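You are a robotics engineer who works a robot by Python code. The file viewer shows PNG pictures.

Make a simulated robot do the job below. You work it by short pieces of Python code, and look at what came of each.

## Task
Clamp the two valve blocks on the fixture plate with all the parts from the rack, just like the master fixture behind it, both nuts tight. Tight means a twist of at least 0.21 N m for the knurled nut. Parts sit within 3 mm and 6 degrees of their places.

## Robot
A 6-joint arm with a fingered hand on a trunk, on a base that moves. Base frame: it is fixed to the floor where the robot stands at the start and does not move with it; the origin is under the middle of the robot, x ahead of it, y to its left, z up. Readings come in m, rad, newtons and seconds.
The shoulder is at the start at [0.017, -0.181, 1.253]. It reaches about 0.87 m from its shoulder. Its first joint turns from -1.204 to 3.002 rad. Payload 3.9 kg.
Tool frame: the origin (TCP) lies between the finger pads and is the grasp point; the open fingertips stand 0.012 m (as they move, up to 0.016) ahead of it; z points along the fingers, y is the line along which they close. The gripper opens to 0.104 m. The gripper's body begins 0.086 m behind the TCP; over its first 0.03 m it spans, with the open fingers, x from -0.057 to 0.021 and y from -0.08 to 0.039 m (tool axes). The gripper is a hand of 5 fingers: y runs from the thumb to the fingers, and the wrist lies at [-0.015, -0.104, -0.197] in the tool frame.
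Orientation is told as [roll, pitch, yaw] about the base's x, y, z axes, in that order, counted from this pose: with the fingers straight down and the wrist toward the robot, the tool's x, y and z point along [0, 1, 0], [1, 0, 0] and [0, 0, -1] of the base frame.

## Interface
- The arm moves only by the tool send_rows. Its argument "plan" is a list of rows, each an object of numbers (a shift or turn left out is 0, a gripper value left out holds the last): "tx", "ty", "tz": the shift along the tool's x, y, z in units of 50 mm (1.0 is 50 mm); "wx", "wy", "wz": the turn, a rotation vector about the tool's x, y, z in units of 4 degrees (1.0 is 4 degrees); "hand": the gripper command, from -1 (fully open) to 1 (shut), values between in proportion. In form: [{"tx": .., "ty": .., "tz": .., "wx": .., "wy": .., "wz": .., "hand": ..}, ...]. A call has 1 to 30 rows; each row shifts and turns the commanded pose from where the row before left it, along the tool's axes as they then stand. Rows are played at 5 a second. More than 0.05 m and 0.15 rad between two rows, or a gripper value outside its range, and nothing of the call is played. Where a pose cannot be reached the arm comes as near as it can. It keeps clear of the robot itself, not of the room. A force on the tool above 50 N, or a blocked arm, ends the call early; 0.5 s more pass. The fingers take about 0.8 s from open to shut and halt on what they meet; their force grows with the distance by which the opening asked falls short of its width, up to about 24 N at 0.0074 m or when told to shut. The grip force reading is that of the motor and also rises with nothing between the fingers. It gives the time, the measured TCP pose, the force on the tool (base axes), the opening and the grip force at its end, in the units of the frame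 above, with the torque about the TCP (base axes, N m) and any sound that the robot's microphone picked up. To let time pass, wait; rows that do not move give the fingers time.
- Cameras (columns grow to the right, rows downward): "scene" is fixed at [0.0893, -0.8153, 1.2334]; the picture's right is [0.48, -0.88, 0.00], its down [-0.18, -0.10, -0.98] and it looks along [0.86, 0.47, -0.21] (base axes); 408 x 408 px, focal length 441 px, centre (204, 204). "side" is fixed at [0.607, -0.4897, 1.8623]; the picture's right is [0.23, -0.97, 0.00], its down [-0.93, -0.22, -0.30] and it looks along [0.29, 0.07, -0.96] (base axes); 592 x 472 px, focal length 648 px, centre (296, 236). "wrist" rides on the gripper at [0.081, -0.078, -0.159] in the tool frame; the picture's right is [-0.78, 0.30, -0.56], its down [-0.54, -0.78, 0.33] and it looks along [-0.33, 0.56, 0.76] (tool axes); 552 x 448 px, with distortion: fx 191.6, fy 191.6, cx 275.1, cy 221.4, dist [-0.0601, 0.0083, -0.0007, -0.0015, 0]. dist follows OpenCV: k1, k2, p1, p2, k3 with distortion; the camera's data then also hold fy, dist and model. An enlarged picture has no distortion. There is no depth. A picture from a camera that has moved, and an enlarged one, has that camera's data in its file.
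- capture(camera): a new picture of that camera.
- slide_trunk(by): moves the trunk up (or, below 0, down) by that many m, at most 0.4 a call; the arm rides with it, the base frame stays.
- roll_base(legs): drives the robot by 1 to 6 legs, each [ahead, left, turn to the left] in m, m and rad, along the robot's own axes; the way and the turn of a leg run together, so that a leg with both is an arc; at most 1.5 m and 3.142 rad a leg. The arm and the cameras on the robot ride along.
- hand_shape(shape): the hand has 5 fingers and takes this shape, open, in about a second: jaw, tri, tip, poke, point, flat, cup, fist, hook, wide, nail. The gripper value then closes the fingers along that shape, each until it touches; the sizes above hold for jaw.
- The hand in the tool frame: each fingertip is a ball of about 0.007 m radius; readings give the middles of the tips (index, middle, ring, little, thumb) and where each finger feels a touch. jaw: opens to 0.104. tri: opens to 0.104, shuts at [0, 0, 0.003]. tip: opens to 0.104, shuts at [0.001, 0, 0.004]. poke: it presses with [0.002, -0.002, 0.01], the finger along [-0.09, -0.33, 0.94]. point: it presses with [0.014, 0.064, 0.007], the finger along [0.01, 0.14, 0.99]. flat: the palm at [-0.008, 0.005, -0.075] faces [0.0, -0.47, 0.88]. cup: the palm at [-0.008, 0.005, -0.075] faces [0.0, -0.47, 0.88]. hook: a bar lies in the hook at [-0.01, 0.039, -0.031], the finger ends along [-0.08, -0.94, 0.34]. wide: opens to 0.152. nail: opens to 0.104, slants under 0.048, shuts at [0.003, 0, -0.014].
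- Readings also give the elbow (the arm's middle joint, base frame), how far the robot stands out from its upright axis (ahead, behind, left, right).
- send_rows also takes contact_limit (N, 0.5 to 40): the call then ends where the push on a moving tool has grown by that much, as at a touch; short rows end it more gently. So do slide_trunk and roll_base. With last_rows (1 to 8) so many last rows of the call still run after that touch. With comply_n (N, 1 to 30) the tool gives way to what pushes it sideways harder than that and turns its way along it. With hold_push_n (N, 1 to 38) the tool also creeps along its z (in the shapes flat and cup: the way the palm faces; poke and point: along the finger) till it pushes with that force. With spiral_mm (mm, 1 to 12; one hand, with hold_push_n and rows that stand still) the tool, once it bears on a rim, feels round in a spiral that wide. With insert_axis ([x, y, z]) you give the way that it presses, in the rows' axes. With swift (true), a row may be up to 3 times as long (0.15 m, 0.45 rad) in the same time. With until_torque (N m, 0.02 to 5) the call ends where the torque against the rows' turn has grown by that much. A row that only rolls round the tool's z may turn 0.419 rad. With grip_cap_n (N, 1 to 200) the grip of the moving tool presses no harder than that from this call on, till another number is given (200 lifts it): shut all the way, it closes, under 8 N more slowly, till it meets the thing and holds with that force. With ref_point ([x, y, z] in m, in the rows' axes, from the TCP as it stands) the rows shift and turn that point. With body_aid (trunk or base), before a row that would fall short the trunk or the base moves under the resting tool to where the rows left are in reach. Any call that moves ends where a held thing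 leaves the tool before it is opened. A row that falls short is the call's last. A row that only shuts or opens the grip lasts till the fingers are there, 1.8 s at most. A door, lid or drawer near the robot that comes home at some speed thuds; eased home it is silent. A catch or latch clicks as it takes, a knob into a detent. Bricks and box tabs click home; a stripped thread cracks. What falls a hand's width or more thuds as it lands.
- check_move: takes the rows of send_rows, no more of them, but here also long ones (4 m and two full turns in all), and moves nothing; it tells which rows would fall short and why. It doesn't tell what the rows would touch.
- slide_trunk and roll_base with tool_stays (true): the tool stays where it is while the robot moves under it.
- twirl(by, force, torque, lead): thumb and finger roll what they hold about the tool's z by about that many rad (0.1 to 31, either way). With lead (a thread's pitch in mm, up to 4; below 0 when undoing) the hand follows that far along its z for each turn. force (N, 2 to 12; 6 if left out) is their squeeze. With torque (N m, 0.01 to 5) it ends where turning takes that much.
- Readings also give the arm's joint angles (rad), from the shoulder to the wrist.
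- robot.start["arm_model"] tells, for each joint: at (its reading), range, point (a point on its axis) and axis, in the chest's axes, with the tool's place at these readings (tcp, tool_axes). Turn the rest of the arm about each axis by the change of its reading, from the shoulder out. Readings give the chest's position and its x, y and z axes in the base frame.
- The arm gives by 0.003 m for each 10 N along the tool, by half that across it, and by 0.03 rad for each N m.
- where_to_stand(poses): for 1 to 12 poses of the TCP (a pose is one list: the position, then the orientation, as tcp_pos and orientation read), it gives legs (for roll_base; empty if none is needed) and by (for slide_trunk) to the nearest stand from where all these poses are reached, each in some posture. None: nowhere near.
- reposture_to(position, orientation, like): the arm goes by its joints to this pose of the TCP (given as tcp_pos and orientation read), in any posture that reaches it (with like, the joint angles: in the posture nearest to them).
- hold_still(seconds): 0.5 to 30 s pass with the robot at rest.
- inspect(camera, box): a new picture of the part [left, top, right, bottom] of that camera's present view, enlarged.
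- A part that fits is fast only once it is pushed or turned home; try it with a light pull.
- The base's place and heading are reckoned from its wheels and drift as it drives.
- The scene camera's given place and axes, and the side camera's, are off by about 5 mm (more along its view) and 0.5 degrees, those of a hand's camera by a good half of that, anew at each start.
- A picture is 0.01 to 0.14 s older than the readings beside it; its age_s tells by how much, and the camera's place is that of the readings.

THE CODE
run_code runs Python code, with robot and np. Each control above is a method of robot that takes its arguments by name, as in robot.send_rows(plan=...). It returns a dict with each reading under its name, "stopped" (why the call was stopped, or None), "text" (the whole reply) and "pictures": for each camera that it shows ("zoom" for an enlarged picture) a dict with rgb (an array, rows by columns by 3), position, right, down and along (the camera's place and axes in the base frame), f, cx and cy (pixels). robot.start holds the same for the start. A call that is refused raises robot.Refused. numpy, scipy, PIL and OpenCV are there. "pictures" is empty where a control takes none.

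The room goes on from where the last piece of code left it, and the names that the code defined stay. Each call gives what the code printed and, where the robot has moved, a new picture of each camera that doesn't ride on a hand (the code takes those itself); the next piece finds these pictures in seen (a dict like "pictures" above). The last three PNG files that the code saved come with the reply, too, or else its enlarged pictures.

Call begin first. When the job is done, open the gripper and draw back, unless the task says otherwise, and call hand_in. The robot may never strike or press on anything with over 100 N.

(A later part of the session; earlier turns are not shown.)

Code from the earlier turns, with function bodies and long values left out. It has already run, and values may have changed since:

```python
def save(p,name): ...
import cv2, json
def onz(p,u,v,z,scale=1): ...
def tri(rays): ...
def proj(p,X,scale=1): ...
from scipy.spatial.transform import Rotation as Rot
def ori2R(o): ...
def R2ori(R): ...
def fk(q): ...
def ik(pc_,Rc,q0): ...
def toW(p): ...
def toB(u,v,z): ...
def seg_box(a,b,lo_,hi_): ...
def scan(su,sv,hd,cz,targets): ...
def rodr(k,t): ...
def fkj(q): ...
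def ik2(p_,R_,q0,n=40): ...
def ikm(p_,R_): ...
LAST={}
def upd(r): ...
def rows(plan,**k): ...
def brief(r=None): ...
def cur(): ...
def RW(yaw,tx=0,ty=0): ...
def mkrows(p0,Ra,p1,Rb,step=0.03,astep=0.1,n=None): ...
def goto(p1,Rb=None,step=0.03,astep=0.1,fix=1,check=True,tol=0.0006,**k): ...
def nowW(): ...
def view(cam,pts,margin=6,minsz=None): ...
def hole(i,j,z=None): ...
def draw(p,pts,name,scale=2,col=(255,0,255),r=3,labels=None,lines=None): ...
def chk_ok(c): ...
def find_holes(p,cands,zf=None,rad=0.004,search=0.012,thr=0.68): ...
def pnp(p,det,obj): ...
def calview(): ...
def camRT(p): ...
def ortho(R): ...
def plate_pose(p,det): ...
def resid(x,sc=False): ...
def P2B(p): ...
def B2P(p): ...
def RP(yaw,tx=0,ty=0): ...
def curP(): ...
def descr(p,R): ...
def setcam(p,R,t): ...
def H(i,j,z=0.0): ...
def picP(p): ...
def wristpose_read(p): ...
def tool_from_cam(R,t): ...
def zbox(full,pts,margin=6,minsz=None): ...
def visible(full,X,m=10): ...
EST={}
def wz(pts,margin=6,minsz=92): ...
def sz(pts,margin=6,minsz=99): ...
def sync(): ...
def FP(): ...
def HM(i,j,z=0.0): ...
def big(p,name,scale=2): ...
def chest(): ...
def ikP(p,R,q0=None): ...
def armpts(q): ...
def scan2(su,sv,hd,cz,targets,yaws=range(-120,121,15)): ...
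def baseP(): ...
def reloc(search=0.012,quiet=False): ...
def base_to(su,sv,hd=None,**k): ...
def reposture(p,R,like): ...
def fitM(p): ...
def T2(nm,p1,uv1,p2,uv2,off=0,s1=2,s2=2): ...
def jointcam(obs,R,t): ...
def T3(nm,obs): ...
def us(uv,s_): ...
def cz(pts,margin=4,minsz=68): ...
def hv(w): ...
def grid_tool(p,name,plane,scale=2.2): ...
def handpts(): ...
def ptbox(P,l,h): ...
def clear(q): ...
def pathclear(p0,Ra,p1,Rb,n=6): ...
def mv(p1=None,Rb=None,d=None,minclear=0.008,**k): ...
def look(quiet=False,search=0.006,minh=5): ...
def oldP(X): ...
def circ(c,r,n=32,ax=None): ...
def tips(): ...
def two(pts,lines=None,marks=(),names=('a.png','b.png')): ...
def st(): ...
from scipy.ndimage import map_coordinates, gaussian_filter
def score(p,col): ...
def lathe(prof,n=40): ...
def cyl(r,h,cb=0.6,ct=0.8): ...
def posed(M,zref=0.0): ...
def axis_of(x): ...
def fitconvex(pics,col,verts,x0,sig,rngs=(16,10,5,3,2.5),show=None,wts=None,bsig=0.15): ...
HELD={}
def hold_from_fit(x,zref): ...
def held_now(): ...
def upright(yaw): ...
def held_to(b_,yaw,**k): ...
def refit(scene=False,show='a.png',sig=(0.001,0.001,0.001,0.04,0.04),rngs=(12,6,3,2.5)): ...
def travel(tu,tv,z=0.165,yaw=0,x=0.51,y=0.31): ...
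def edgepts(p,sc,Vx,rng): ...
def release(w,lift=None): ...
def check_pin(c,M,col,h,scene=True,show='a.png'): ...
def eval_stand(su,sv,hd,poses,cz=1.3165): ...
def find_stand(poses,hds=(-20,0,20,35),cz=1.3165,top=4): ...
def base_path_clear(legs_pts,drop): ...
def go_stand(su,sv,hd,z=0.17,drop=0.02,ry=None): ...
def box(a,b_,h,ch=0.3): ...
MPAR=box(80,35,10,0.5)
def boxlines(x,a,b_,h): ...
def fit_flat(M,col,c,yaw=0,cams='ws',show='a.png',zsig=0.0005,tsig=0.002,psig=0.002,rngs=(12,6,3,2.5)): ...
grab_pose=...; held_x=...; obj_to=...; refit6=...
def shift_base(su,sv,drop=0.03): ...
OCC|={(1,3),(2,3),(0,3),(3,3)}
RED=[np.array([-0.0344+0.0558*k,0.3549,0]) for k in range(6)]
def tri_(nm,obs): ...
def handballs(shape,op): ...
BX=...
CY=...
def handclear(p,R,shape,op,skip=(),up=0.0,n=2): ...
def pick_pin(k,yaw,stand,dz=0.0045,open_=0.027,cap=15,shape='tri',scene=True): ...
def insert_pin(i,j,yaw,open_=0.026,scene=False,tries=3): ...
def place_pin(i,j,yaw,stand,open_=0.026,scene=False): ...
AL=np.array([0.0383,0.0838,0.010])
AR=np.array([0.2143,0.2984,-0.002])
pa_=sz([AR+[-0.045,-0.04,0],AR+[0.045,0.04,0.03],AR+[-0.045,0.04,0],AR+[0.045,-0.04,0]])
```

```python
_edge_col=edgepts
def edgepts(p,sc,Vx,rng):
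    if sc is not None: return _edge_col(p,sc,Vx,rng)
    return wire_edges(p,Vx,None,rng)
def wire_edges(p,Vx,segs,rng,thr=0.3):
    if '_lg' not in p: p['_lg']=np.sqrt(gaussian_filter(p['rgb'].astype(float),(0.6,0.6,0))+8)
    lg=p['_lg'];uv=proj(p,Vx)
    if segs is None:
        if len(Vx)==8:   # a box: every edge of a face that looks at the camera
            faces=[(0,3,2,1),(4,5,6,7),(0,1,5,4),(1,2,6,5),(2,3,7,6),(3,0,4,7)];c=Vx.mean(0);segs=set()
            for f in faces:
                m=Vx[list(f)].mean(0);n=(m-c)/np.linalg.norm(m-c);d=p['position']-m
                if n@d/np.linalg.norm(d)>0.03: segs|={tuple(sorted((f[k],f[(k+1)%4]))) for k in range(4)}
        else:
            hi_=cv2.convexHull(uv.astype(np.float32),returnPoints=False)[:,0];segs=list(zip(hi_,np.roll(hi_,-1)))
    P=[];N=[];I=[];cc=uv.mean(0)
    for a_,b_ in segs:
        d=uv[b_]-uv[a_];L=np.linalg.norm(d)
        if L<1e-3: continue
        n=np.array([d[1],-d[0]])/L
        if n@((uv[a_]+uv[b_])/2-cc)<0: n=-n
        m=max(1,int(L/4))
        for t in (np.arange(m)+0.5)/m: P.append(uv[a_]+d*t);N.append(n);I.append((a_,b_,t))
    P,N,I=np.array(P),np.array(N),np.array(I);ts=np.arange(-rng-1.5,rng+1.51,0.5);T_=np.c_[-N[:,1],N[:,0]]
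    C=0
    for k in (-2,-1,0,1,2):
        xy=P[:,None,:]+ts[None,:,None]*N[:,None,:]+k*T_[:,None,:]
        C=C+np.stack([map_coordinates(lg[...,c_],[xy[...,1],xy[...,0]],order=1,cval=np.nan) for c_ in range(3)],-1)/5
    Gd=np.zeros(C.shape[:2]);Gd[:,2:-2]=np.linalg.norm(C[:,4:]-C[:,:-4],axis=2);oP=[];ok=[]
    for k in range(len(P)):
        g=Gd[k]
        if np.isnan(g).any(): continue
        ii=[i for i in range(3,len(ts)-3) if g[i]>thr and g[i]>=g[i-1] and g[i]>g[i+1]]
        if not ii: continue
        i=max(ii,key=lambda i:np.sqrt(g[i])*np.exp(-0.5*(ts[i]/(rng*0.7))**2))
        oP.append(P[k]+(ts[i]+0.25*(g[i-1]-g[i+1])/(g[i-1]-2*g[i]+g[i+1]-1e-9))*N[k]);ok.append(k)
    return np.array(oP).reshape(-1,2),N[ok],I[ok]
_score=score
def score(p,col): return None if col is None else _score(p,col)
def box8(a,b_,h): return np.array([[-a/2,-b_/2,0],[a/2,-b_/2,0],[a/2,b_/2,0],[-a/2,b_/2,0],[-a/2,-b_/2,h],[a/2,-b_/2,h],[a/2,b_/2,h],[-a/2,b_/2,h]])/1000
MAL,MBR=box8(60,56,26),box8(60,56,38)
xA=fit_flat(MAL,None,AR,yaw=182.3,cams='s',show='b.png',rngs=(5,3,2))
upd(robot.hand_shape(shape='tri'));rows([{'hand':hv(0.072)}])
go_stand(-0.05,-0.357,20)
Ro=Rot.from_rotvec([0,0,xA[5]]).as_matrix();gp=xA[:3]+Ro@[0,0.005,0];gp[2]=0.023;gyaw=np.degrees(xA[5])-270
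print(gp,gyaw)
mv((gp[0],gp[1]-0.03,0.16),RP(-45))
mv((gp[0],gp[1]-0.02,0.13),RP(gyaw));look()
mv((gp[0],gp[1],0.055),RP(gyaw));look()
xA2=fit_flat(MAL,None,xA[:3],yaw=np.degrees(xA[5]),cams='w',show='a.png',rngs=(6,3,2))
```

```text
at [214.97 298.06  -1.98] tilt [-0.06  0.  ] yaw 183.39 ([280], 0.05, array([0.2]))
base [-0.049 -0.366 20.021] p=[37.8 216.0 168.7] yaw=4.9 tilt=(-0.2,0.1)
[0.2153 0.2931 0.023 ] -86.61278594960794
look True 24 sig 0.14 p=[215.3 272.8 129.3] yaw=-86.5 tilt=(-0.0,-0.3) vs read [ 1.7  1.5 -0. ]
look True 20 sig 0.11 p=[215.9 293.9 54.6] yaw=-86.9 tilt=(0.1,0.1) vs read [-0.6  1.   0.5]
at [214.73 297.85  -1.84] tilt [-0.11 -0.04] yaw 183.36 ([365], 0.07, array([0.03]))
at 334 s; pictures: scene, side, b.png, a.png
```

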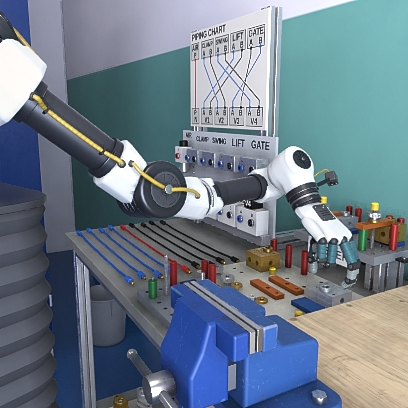

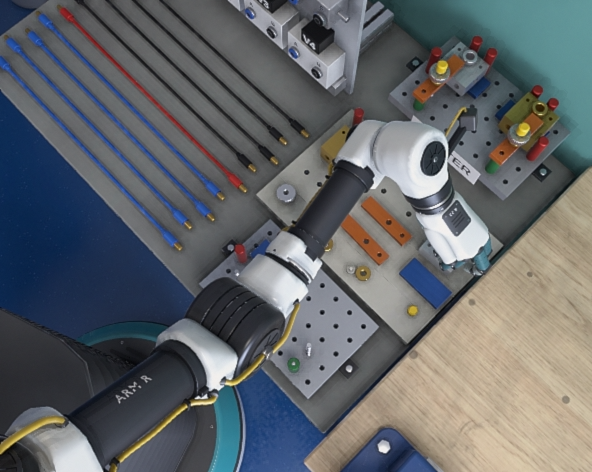

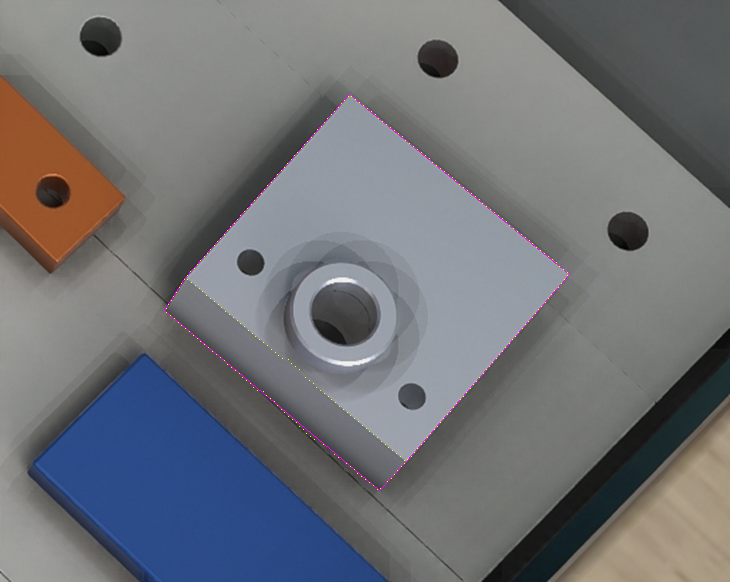

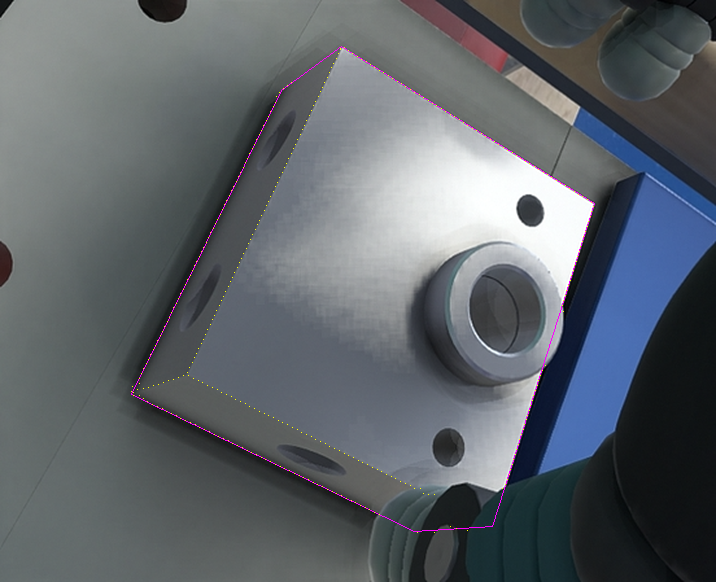

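```python
r=mv((gp[0]-0.0002,gp[1],0.0225),RP(gyaw),step=0.005,contact_limit=3);look()
if not r['stopped']:
    HELD.clear();grab_pose(np.r_[xA2[:2],-0.002,0,0,xA2[5]]);HELD.update(M=MAL,col=None)
    rows([{'hand':1.0}],grip_cap_n=20);st()
    r=mv(d=(0,0,0.008),step=0.002,pad=2);st();look();refit6('w',rngs=(10,6,3,2))
    s_=cz([AR+[-0.05,0,0],AR+[0.05,0,0.06]]);draw(s_,[],'b.png',2,lines=boxlines(held_x(),60,56,26))
```

```text
look True 16 sig 0.04 p=[214.9 292.8 23.7] yaw=-86.4 tilt=(-0.3,-0.2) vs read [0.6 2.2 1.3]
open 51.5 grip 19.6 F [-0.1 -0.2 -0. ] M [ 0.   -0.02  0.01] tips [[9.0, 34.6, 4.0], [-9.2, 34.1, 4.3], [-0.5, -34.3, 3.0]] touch [[0.0092, 0.0298, 0.0042], [-0.0084, 0.0293, 0.004], None, None, [0.0001, -0.0313, 0.0026]] 
open 51.3 grip 20.1 F [-0.   0.2 -1.6] M [-0.02 -0.    0.03] tips [[9.0, 34.6, 4.0], [-8.0, 34.2, 4.2], [-0.5, -34.3, 3.0]] touch [[0.0089, 0.0297, 0.0034], [-0.0079, 0.0292, 0.0048], None, None, [0.0006, -0.0311, 0.0032]] 
look True 16 sig 0.04 p=[215.3 293.2 30.9] yaw=-86.4 tilt=(-0.3,-0.2) vs read [1.3 2.2 0.3]
held [214.38 298.53   5.09] tilt [-0.7  -0.01] yaw -176.63 in tool [ 5.5 -0.7 25.8] ([328], 0.08, array([0.12]))
at 339 s; pictures: scene, side, a.png, b.png
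```

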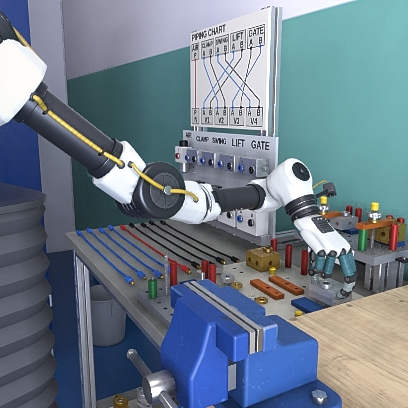

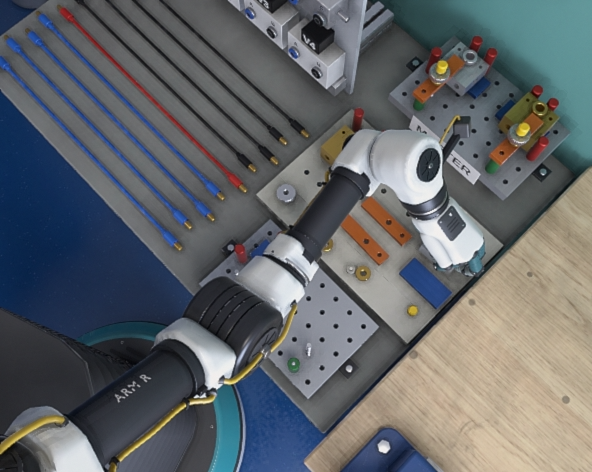

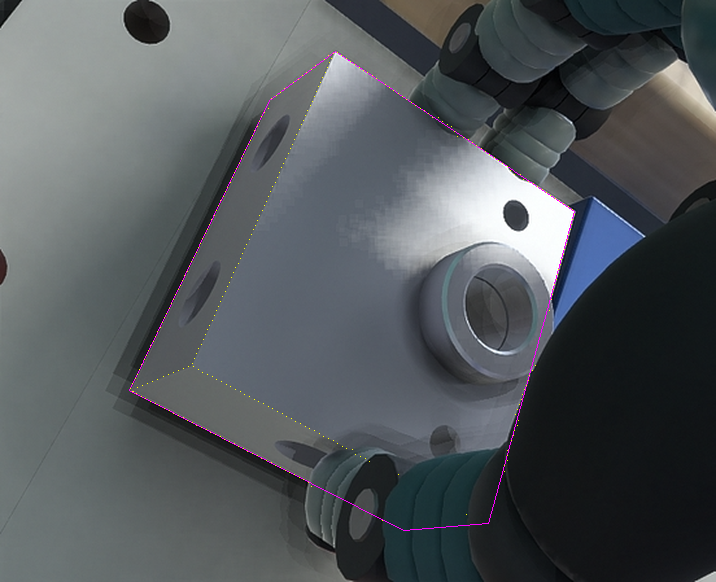

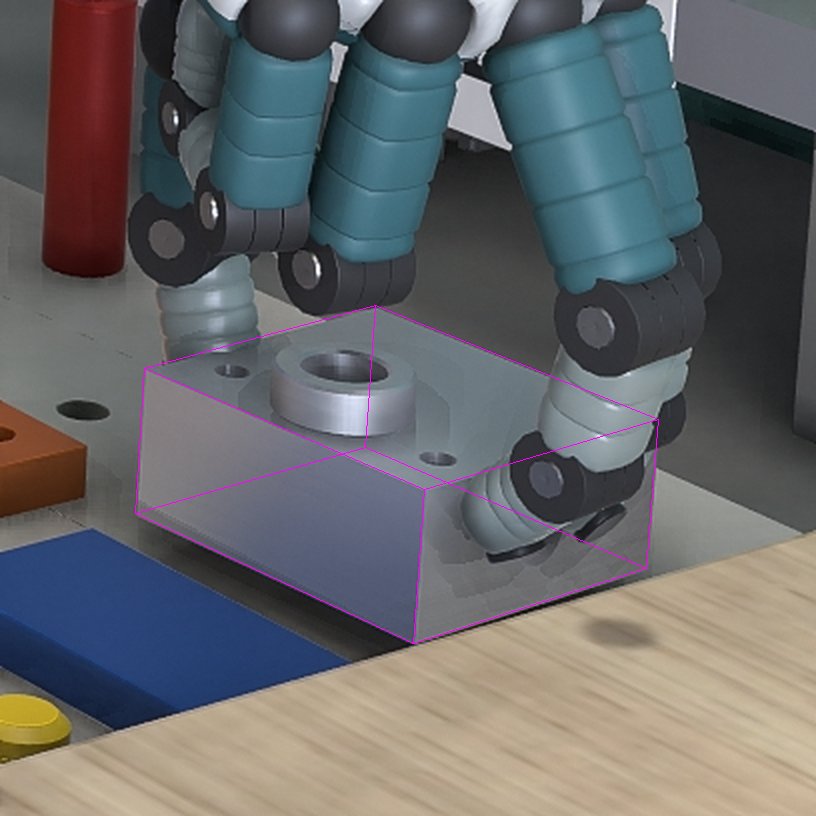

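```python
BX.pop('alu');CY.pop('aboss')
mv(d=(0,0,0.04),step=0.01);look(quiet=True);refit6('w',rngs=(8,4,2));st()
mv(d=(0,-0.03,0.09),step=0.02)
mv((0.10,0.20,0.17),RP(-10),step=0.02,astep=0.08);look(quiet=True);refit6('w',rngs=(8,4,2));st()
go_stand(-0.165,-0.44,20,drop=0.03,ry=0)
obj_to(AL+[0.002,-0.002,0.125],0,step=0.02,astep=0.08);look();refit6('w',rngs=(8,4,2));st()
obj_to(AL+[0.002,-0.002,0.056],0,step=0.015);look();x=refit6('w',rngs=(8,4,2));st()
print(handclear(EST['p']+[-0.0015,0.0015,-0.056],EST['R'],'tri',62,up=0.06,n=3))
```

```text
held [214.28 297.77  44.93] tilt [-0.81 -0.07] yaw -176.61 in tool [ 5.4 -0.6 25.9] ([306], 0.07, array([0.07]))
open 51.3 grip 20.1 F [-0.1  0.7 -1.7] M [0.02 0.01 0.04] tips [[9.0, 34.6, 4.0], [-8.0, 34.2, 4.2], [-0.5, -34.3, 3.0]] touch [[0.0091, 0.0296, 0.0045], [-0.0075, 0.029, 0.0035], None, None, [-0.0002, -0.032, 0.0034]] 
held [ 93.61 199.35 144.46] tilt [ 0.04 -0.61] yaw -101.07 in tool [ 5.7 -0.6 26.1] ([292], 0.06, array([0.01]))
open 51.3 grip 20.0 F [-1.   0.4 -1.9] M [-0.   -0.01  0.  ] tips [[9.0, 34.6, 4.0], [-8.0, 34.2, 4.2], [0.7, -35.1, 2.7]] touch [[0.0092, 0.0302, 0.0039], [-0.0076, 0.0287, 0.004], None, None, [0.001, -0.0308, 0.0029]] 
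base [-0.16  -0.436 19.747] p=[-75.3 137.0 170.9] yaw=20.0 tilt=(0.1,-0.3)
look True 27 sig 0.20 p=[41.0 88.0 161.3] yaw=91.1 tilt=(-0.4,1.1) vs read [1.1 1.  0.1]
held [ 41.75  82.21 135.4 ] tilt [0.24 0.12] yaw 0.67 in tool [ 5.3 -0.8 26. ] ([306], 0.06, array([-0.03]))
open 51.3 grip 20.6 F [ 0.4  0.3 -1.7] M [0.05 0.02 0.03] tips [[9.0, 34.6, 4.0], [-8.0, 34.2, 4.2], [0.1, -35.3, 3.0]] touch [[0.0092, 0.0289, 0.0032], [-0.0077, 0.0296, 0.0039], None, None, [-0.0003, -0.0315, 0.0032]] 
look True 26 sig 0.13 p=[40.2 88.8 91.0] yaw=90.5 tilt=(-0.5,1.3) vs read [0.1 1.  0.2]
held [40.7  82.93 64.92] tilt [0.07 0.19] yaw 0.14 in tool [ 5.3 -0.7 26.2] ([309], 0.05, array([0.08]))
open 51.3 grip 19.8 F [ 0.1  1.1 -1.9] M [ 0.03 -0.01  0.  ] tips [[9.0, 34.6, 4.0], [-8.0, 34.2, 4.2], [0.1, -35.3, 3.0]] touch [[0.009, 0.0286, 0.0039], [-0.0072, 0.0284, 0.0037], None, None, [0.0002, -0.03, 0.0033]] 
[(2.5, 'red14', 20), (4.5, 'red02', 9), (8.2, 'red24', 21)]
at 355 s; pictures: scene, side, a.png
```

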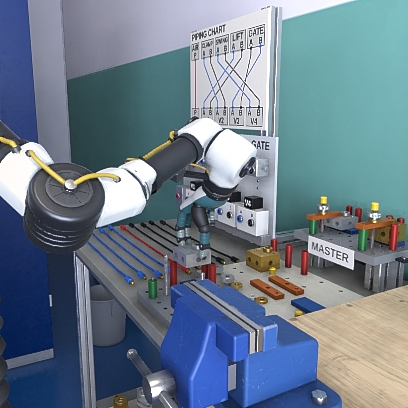

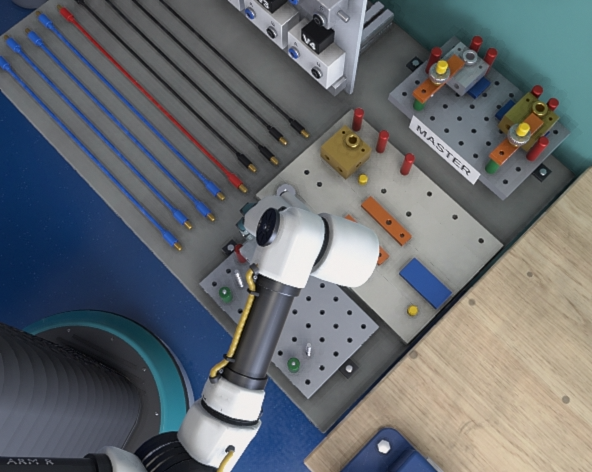

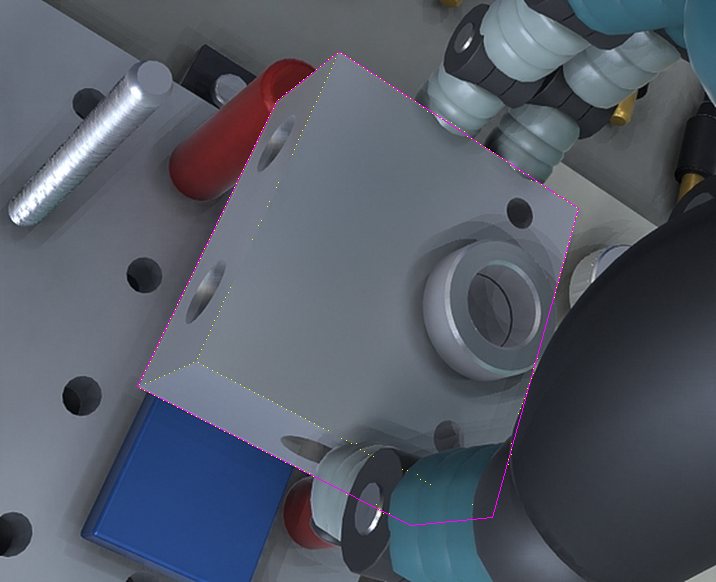

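```python
r=obj_to(AL+[0.0022,-0.002,0.03],0,step=0.005,contact_limit=3);look(quiet=True);x=refit6('w',rngs=(8,4,2))
if not r['stopped']:
    r=obj_to(AL+[0.002,-0.0018,0.002],0,step=0.004,contact_limit=3);look();x=refit6('w',rngs=(8,4,2));st()
s_=cz([AL+[-0.05,0,0],AL+[0.05,0,0.08]]);draw(s_,[],'b.png',2,lines=boxlines(held_x(),60,56,26))
```

```text
held [41.03 81.14 40.82] tilt [-0.18 -0.17] yaw -0.24 in tool [ 5.3 -0.7 26.1] ([300], 0.05, array([0.04]))
look True 19 sig 0.11 p=[39.8 87.3 38.1] yaw=90.4 tilt=(0.1,1.1) vs read [0.4 0.1 0.4]
held [40.57 81.49 12.13] tilt [ 0.25 -0.3 ] yaw 0.09 in tool [ 5.3 -0.7 26.1] ([291], 0.05, array([0.01]))
open 51.3 grip 19.5 F [-0.9 -0.3 -1.7] M [ 0.01 -0.   -0.02] tips [[9.0, 34.6, 4.0], [-8.0, 34.2, 4.2], [0.1, -35.3, 3.0]] touch [[0.0082, 0.0286, 0.0042], [-0.0075, 0.0296, 0.0043], None, None, [0.0002, -0.0313, 0.0024]]
at 359 s; pictures: scene, side, a.png, b.png
```

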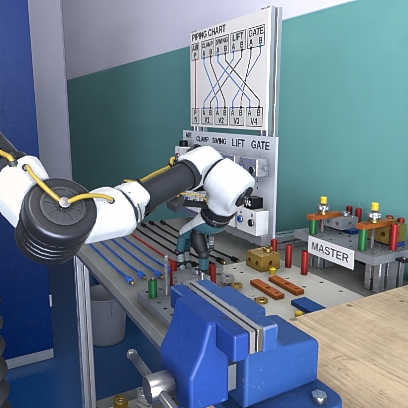

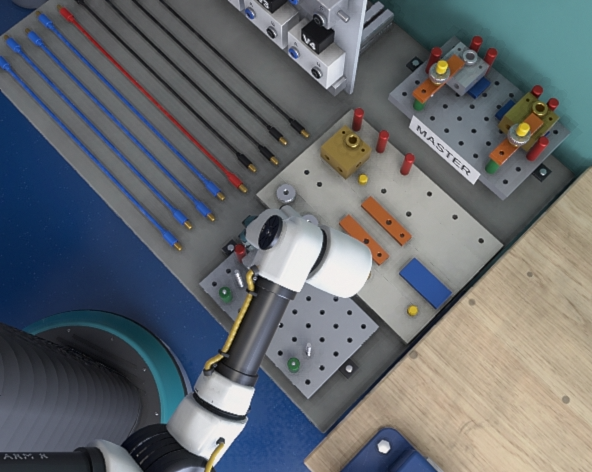

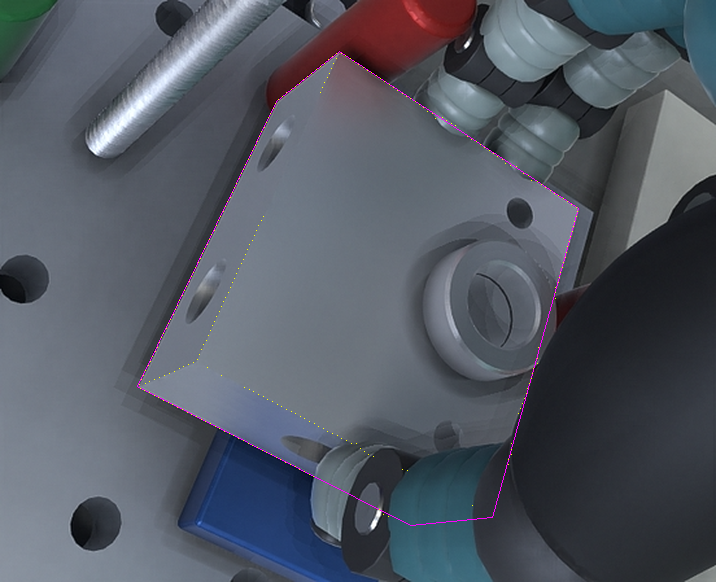

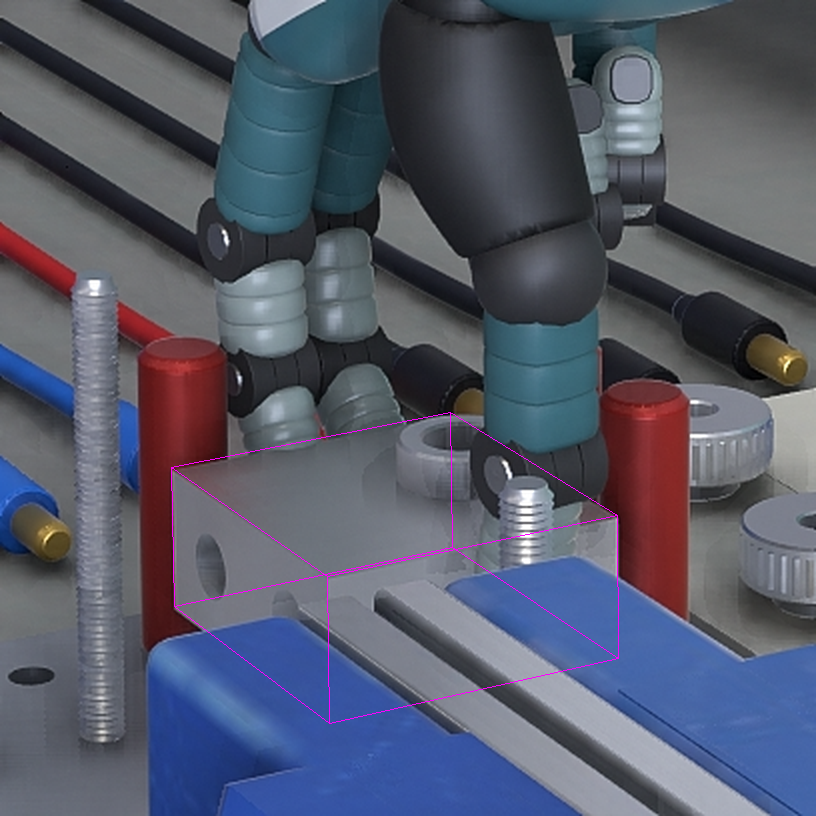

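```python
x=held_x()
r=mv(d=(AL[0]-x[0],AL[1]-x[1],-0.0008),step=0.001,contact_limit=2.5);look(quiet=True);x=refit6('w',rngs=(6,3,2));st()
r=mv(d=(0,0,-(x[2]-0.010)-0.0015),step=0.001,contact_limit=3);look(quiet=True);x=refit6('w',rngs=(6,3,2));st()
```

```text
held [37.43 84.55 11.47] tilt [-0.64 -0.14] yaw 0.07 in tool [ 5.  -0.7 25.9] ([296], 0.05, array([-0.01]))
open 51.2 grip 20.3 F [-1.2  0.5 -2.9] M [ 0.02 -0.05 -0.01] tips [[8.0, 33.8, 4.4], [-8.8, 34.1, 4.8], [0.1, -35.3, 3.0]] touch [[0.0084, 0.0291, 0.0037], [-0.0099, 0.0293, 0.0045], None, None, [-0.0002, -0.0306, 0.0035]] 
held [37.76 84.78 10.15] tilt [-0.03  0.03] yaw 0.03 in tool [ 4.8 -0.6 25.9] ([309], 0.05, array([0.04]))
open 51.2 grip 19.5 F [ 1.2 -1.4  0.3] M [0.04 0.01 0.  ] tips [[8.0, 33.8, 4.4], [-8.8, 34.1, 4.8], [0.1, -35.3, 3.0]] touch [[0.0088, 0.0294, 0.0034], [-0.009, 0.0286, 0.0041], None, None, [0.0004, -0.0304, 0.0029]]
at 361 s; pictures: scene, side, a.png
```

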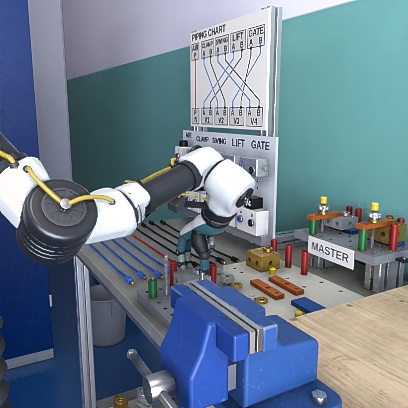

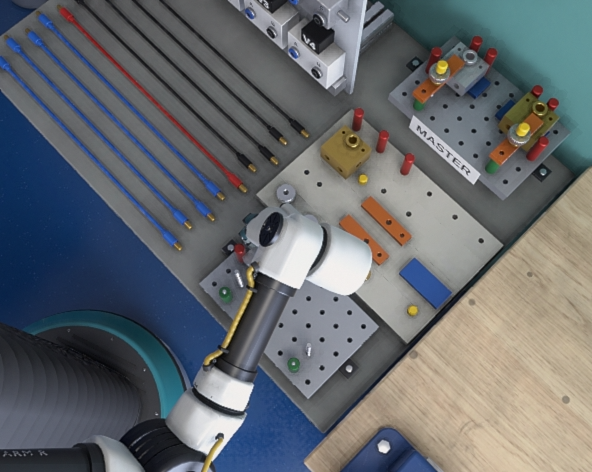

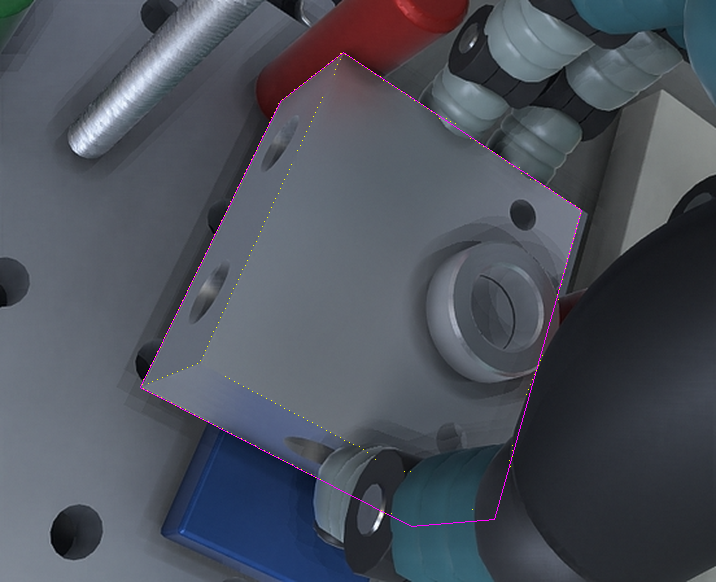

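```python
mv(d=(0.0004,-0.0008,0));look(quiet=True);x=refit6('w',rngs=(6,3,2));st()
release(0.068)
mv(d=(0,0,0.02),step=0.005,contact_limit=3);mv(d=(0,0,0.03),step=0.01);look()
xAL=fit_flat(MAL,None,x[:3],yaw=0,cams='w',show='a.png',rngs=(6,3,2),tsig=0.01)
BX['aluL']=([0.008,0.055,0],[0.069,0.112,0.036]);CY['abossL']=(0.038,0.098,0.0105,0.044)
OCC|={(1,2),(2,2)}
mv(d=(0,0,0.08))
P2=np.array([0.230,0.2375,-0.002])
for yw in (0,): print(handclear((P2[0],P2[1],0.0095),RP(yw),'tri',45,up=0.1,n=3))
print(handclear((0.165,0.09,0.012),RP(0),'tri',45,up=0.1,n=3))
print(find_stand([(P2+[0,0,0.01],0),(P2+[0,0,0.15],0)],hds=(0,15)))
print(find_stand([((0.165,0.09,0.012),0),((0.165,0.09,0.15),0)],hds=(0,15)))
```

```text
held [37.72 84.63 10.21] tilt [0.02 0.05] yaw 0.07 in tool [ 4.6 -0.7 25.7] ([291], 0.05, array([0.02]))
open 51.2 grip 19.6 F [0.2 1.1 1.8] M [ 0.06  0.   -0.04] tips [[8.0, 33.8, 4.4], [-8.8, 34.1, 4.8], [-0.2, -35.5, 3.0]] touch [[0.0078, 0.0293, 0.0046], [-0.0091, 0.0297, 0.0042], None, None, [-0.001, -0.0315, 0.002]] 
open 69.3 grip 0.0 F [-0.2  0.3  0.9] M [ 0.    0.   -0.01] tips [[7.5, 41.1, 3.6], [-9.1, 41.1, 4.6], [-0.4, -41.9, 2.8]] touch None 
look True 22 sig 0.16 p=[37.0 89.4 84.6] yaw=90.5 tilt=(0.0,1.1) vs read [ 0.2  0.9 -0.4]
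at [37.87 84.77 10.3 ] tilt [0.04 0.1 ] yaw 0.03 ([377], 0.04, array([0.1]))
[(5.6, 'cap2', 1), (13.8, 'bench', 25), (63.4, 'w2', 1)]
[(8.2, 'stud2', 4), (30.5, 'g2', 4), (34.2, 'w2', 14)]
[(0.45, -0.05, -0.357, 0.0, 0.48, 0.053), (0.45, -0.05, -0.362, 0.0, 0.49, 0.054), (0.45, -0.13, -0.357, 0.0, 0.46, 0.059), (0.441, -0.13, -0.362, 0.0, 0.44, 0.06)]
[(0.45, -0.115, -0.51, 0.0, 0.49, 0.073), (0.45, -0.195, -0.39, 0.0, 0.5, 0.073), (0.45, -0.195, -0.45, 0.0, 0.48, 0.073), (0.45, -0.195, -0.51, 0.0, 0.45, 0.073)]
at 367 s; pictures: scene, side, a.png
```

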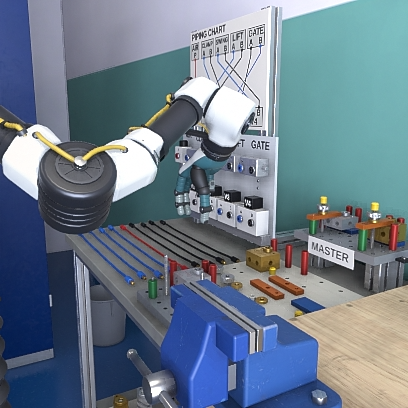

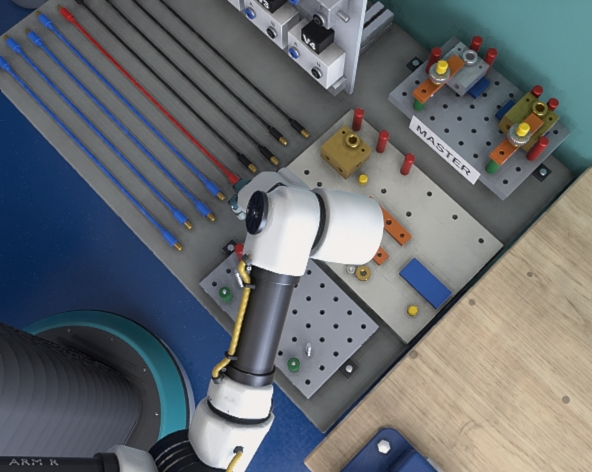

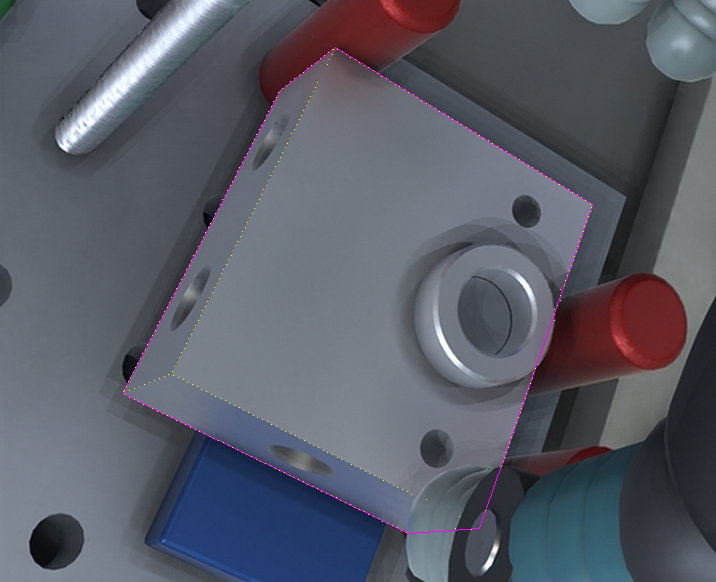

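```python
rows([{'hand':hv(0.045)}])
go_stand(-0.11,-0.365,0)
mv((0.228,0.2375,0.15),RP(0));look()
mv((0.228,0.2375,0.04),RP(0));look()
x2=fit_flat(MPAR,'blue',P2,cams='w',show='b.png',zsig=0.0001)
mv((0.228,0.2375,0.017),RP(0,1.0),step=0.006,contact_limit=3);look()
r=mv((0.228,0.2375,0.0095),RP(0,1.0),step=0.0015,contact_limit=2);look();st()
print([ (t*1000).round(1) for t in tips()])
HELD.clear();grab_pose(np.r_[P2,0,0,0.0]);HELD.update(M=MPAR,col='blue')
rows([{'hand':1.0}],grip_cap_n=12);st()
r=mv(d=(0,0,0.018),step=0.003,pad=2);st();look();refit6('w')
```

```text
base [-0.109 -0.37   0.222] p=[169.4 143.5 167.8] yaw=44.7 tilt=(0.1,0.3)
look True 30 sig 0.05 p=[226.8 236.9 150.0] yaw=0.1 tilt=(0.1,0.2) vs read [0.5 0.5 0.9]
look True 14 sig 0.03 p=[229.2 237.3 41.2] yaw=0.2 tilt=(-0.2,-0.1) vs read [-0.1  0.6  0.8]
at [230.58 237.46  -2.01] tilt [0.02 0.02] yaw 0.13 ([148], 0.15, array([1.04]))
look True 9 sig 0.03 p=[228.1 236.9 16.5] yaw=-0.4 tilt=(1.3,-0.3) vs read [-0.7  0.6 -0.3]
look True 7 sig 0.04 p=[228.4 238.6 10.7] yaw=0.1 tilt=(0.6,-0.0) vs read [-0.8  0.2 -0.1]
open 45.1 grip 0.0 F [-0.  -0.4  1. ] M [0.05 0.02 0.01] tips [[8.3, 30.4, 3.8], [-9.4, 29.4, 3.9], [-0.2, -29.7, 3.2]] touch [[0.0125, 0.0311, 0.012], None, None, None, None] 
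[array([220.1, 268.9,   6.5]), array([237.8, 268. ,   6.5]), array([253.4, 231.9,  65.7]), array([266. , 231.7,  72.7]), array([228.7, 208.9,   7.8])]
open 32.4 grip 12.2 F [-0.2  0.3  2.3] M [0.08 0.01 0.02] tips [[8.7, 23.3, 4.5], [-8.7, 22.0, 3.2], [0.3, -23.6, 3.3]] touch [[0.0098, 0.0191, 0.0064], [-0.009, 0.0184, 0.0036], None, None, [-0.0001, -0.019, 0.0026]] 
open 31.7 grip 12.5 F [ 0.2 -0.  -1.1] M [-0.   -0.01  0.01] tips [[9.2, 22.4, 4.9], [-7.9, 21.5, 4.6], [0.3, -23.6, 3.3]] touch [[0.0089, 0.0175, 0.0043], [-0.0081, 0.0175, 0.0046], None, None, [0.0002, -0.0187, 0.0026]] 
look True 11 sig 0.03 p=[228.5 239.2 28.0] yaw=0.1 tilt=(0.7,-0.0) vs read [-0.6  0.   0.2]
held [230.17 237.94  15.8 ] tilt [0.15 0.2 ] yaw 0.59 in tool [-1.7 -1.1 12.2] ([106], 0.11, array([0.59]))
at 382 s; pictures: scene, side, b.png, a.png
```

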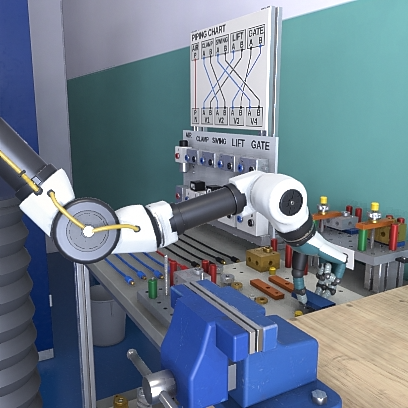

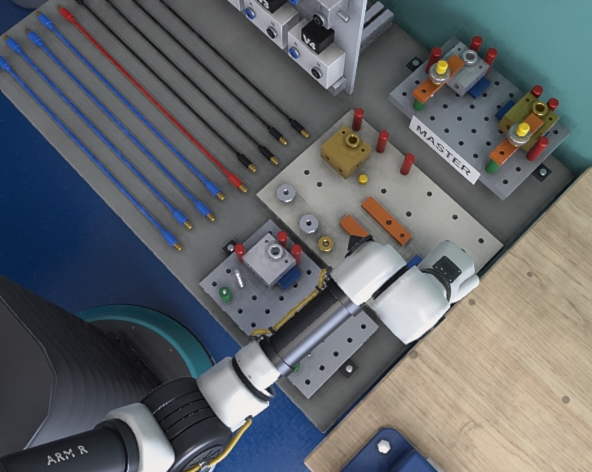

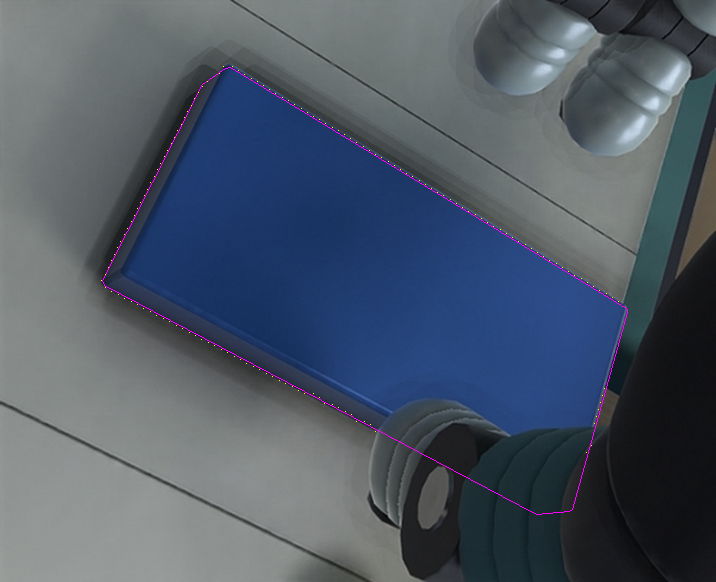

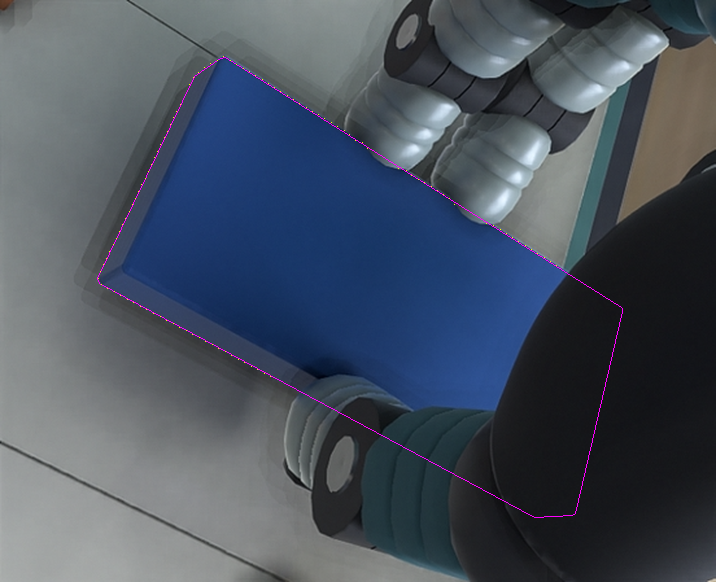

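```python
MPAR=box(80,35,10,0.15);HELD['M']=MPAR
mv(d=(0,0,0.04),step=0.01);look(quiet=True);refit6('wc',show='b.png')
mv(d=(-0.03,-0.03,0.08),step=0.02)
shift_base(-0.16,-0.44)
PR=np.array([0.165,0.09,0])
obj_to(PR+[0,0,0.125],0,step=0.02);look(quiet=True);refit6('w')
obj_to(PR+[0,0,0.05],0,step=0.015);look();refit6('w')
obj_to(PR+[0,0,0.019],0,step=0.008,contact_limit=3);look();x=refit6('w');st()
```

```text
held [230.42 237.53  54.91] tilt [ 0.08 -0.3 ] yaw 0.17 in tool [-1.8 -1.  12.5] ([88, 160], 0.16, array([ 0.21, -0.96]))
base [-0.168 -0.435  0.44 ] p=[147.2 138.0 147.0] yaw=0.2 tilt=(0.7,0.2)
held [165.24  89.66 124.88] tilt [0.08 0.41] yaw 0.02 in tool [-1.9 -1.1 12.4] ([112], 0.05, array([0.05]))
look True 17 sig 0.10 p=[161.6 91.1 62.2] yaw=0.1 tilt=(0.8,0.2) vs read [-0.6 -0.8 -0. ]
held [163.63  89.78  49.78] tilt [-0.05  0.41] yaw 0.35 in tool [-2.  -1.2 12.5] ([111], 0.08, array([-0.21]))
look True 15 sig 0.07 p=[164.0 91.5 31.9] yaw=-0.4 tilt=(0.8,-0.5) vs read [ 1.  0. -0.]
held [166.18  90.18  19.48] tilt [ 0.02 -0.29] yaw -0.13 in tool [-2.1 -1.2 12.5] ([110], 0.12, array([0.02]))
open 30.8 grip 12.0 F [ 0.4 -0.1 -0.4] M [-0.03 -0.02 -0.02] tips [[9.2, 22.4, 4.9], [-9.6, 21.6, 3.6], [-0.5, -24.8, 2.9]] touch [[0.0091, 0.0166, 0.0046], [-0.0087, 0.0165, 0.0038], None, None, [0.0002, -0.0189, 0.0034]]
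at 391 s; pictures: scene, side, b.png, a.png
```

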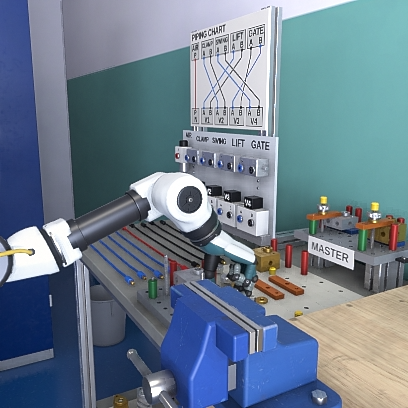

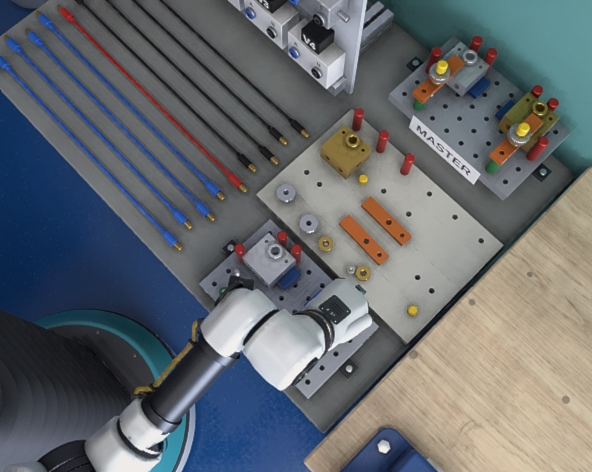

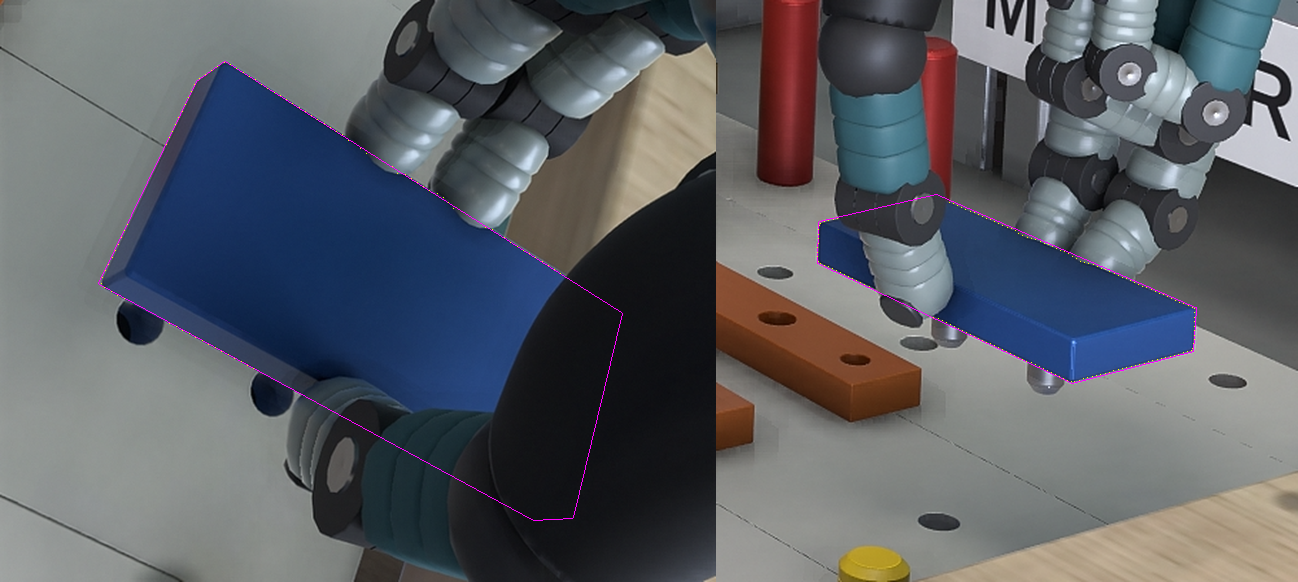

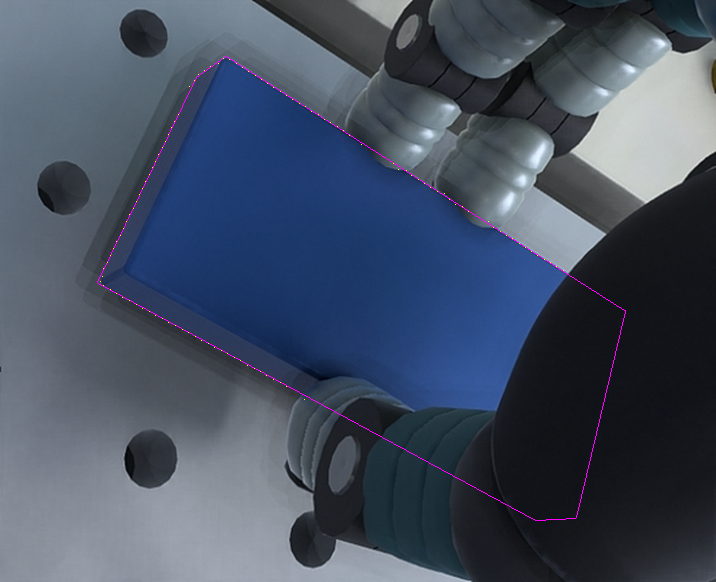

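```python
r=mv(d=(0.7*(PR[0]-x[0]),0.7*(PR[1]-x[1]),-0.004),step=0.002,contact_limit=4)
if not r['stopped']: r=mv(d=(0,0,-(x[2]-0.004)-0.002),step=0.002,contact_limit=5)
st();look();x=refit6('w')
if x[2]<0.002:
    release(0.044)
    mv(d=(0,0,0.04),step=0.01);look()
    x=fit_flat(MPAR,'blue',PR,cams='w',zsig=0.001,tsig=0.02,show='b.png')
    OCC|={(5,3),(6,3),(4,3),(7,3)};BX['parR']=([0.125,0.0725,0],[0.205,0.1075,0.010])
    mv(d=(0,0,0.11))
```

```text
open 30.3 grip 11.7 F [ 0.2 -1.1  3.2] M [0.06 0.06 0.04] tips [[9.2, 22.4, 4.9], [-9.6, 21.6, 3.6], [-0.5, -24.8, 2.9]] touch [[0.0101, 0.0182, 0.0068], [-0.0083, 0.0169, 0.0046], None, None, [-0.0001, -0.0188, 0.0033]] 
look True 13 sig 0.07 p=[163.0 91.3 13.3] yaw=-0.4 tilt=(0.6,-0.7) vs read [ 0.1 -0.9  0.2]
held [164.97  89.91   0.76] tilt [0.68 0.88] yaw -0.34 in tool [-1.8 -1.2 12.6] ([97], 0.24, array([0.07]))
open 44.9 grip 0.1 F [-0.1 -0.8  2.6] M [ 0.11 -0.   -0.03] tips [[8.5, 31.3, 4.7], [-9.0, 28.7, 3.8], [0.2, -29.8, 2.6]] touch [[0.0093, 0.0327, 0.0121], [-0.0116, 0.0284, 0.0123], None, None, None] 
look True 18 sig 0.08 p=[162.5 92.4 52.0] yaw=-0.4 tilt=(0.6,-0.5) vs read [-0.4  0.8  0.3]
at [165.89  89.29   0.7 ] tilt [-1.16 -2.51] yaw -1.43 ([126], 0.14, array([0.49]))
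at 398 s; pictures: scene, side, a.png, b.png
```

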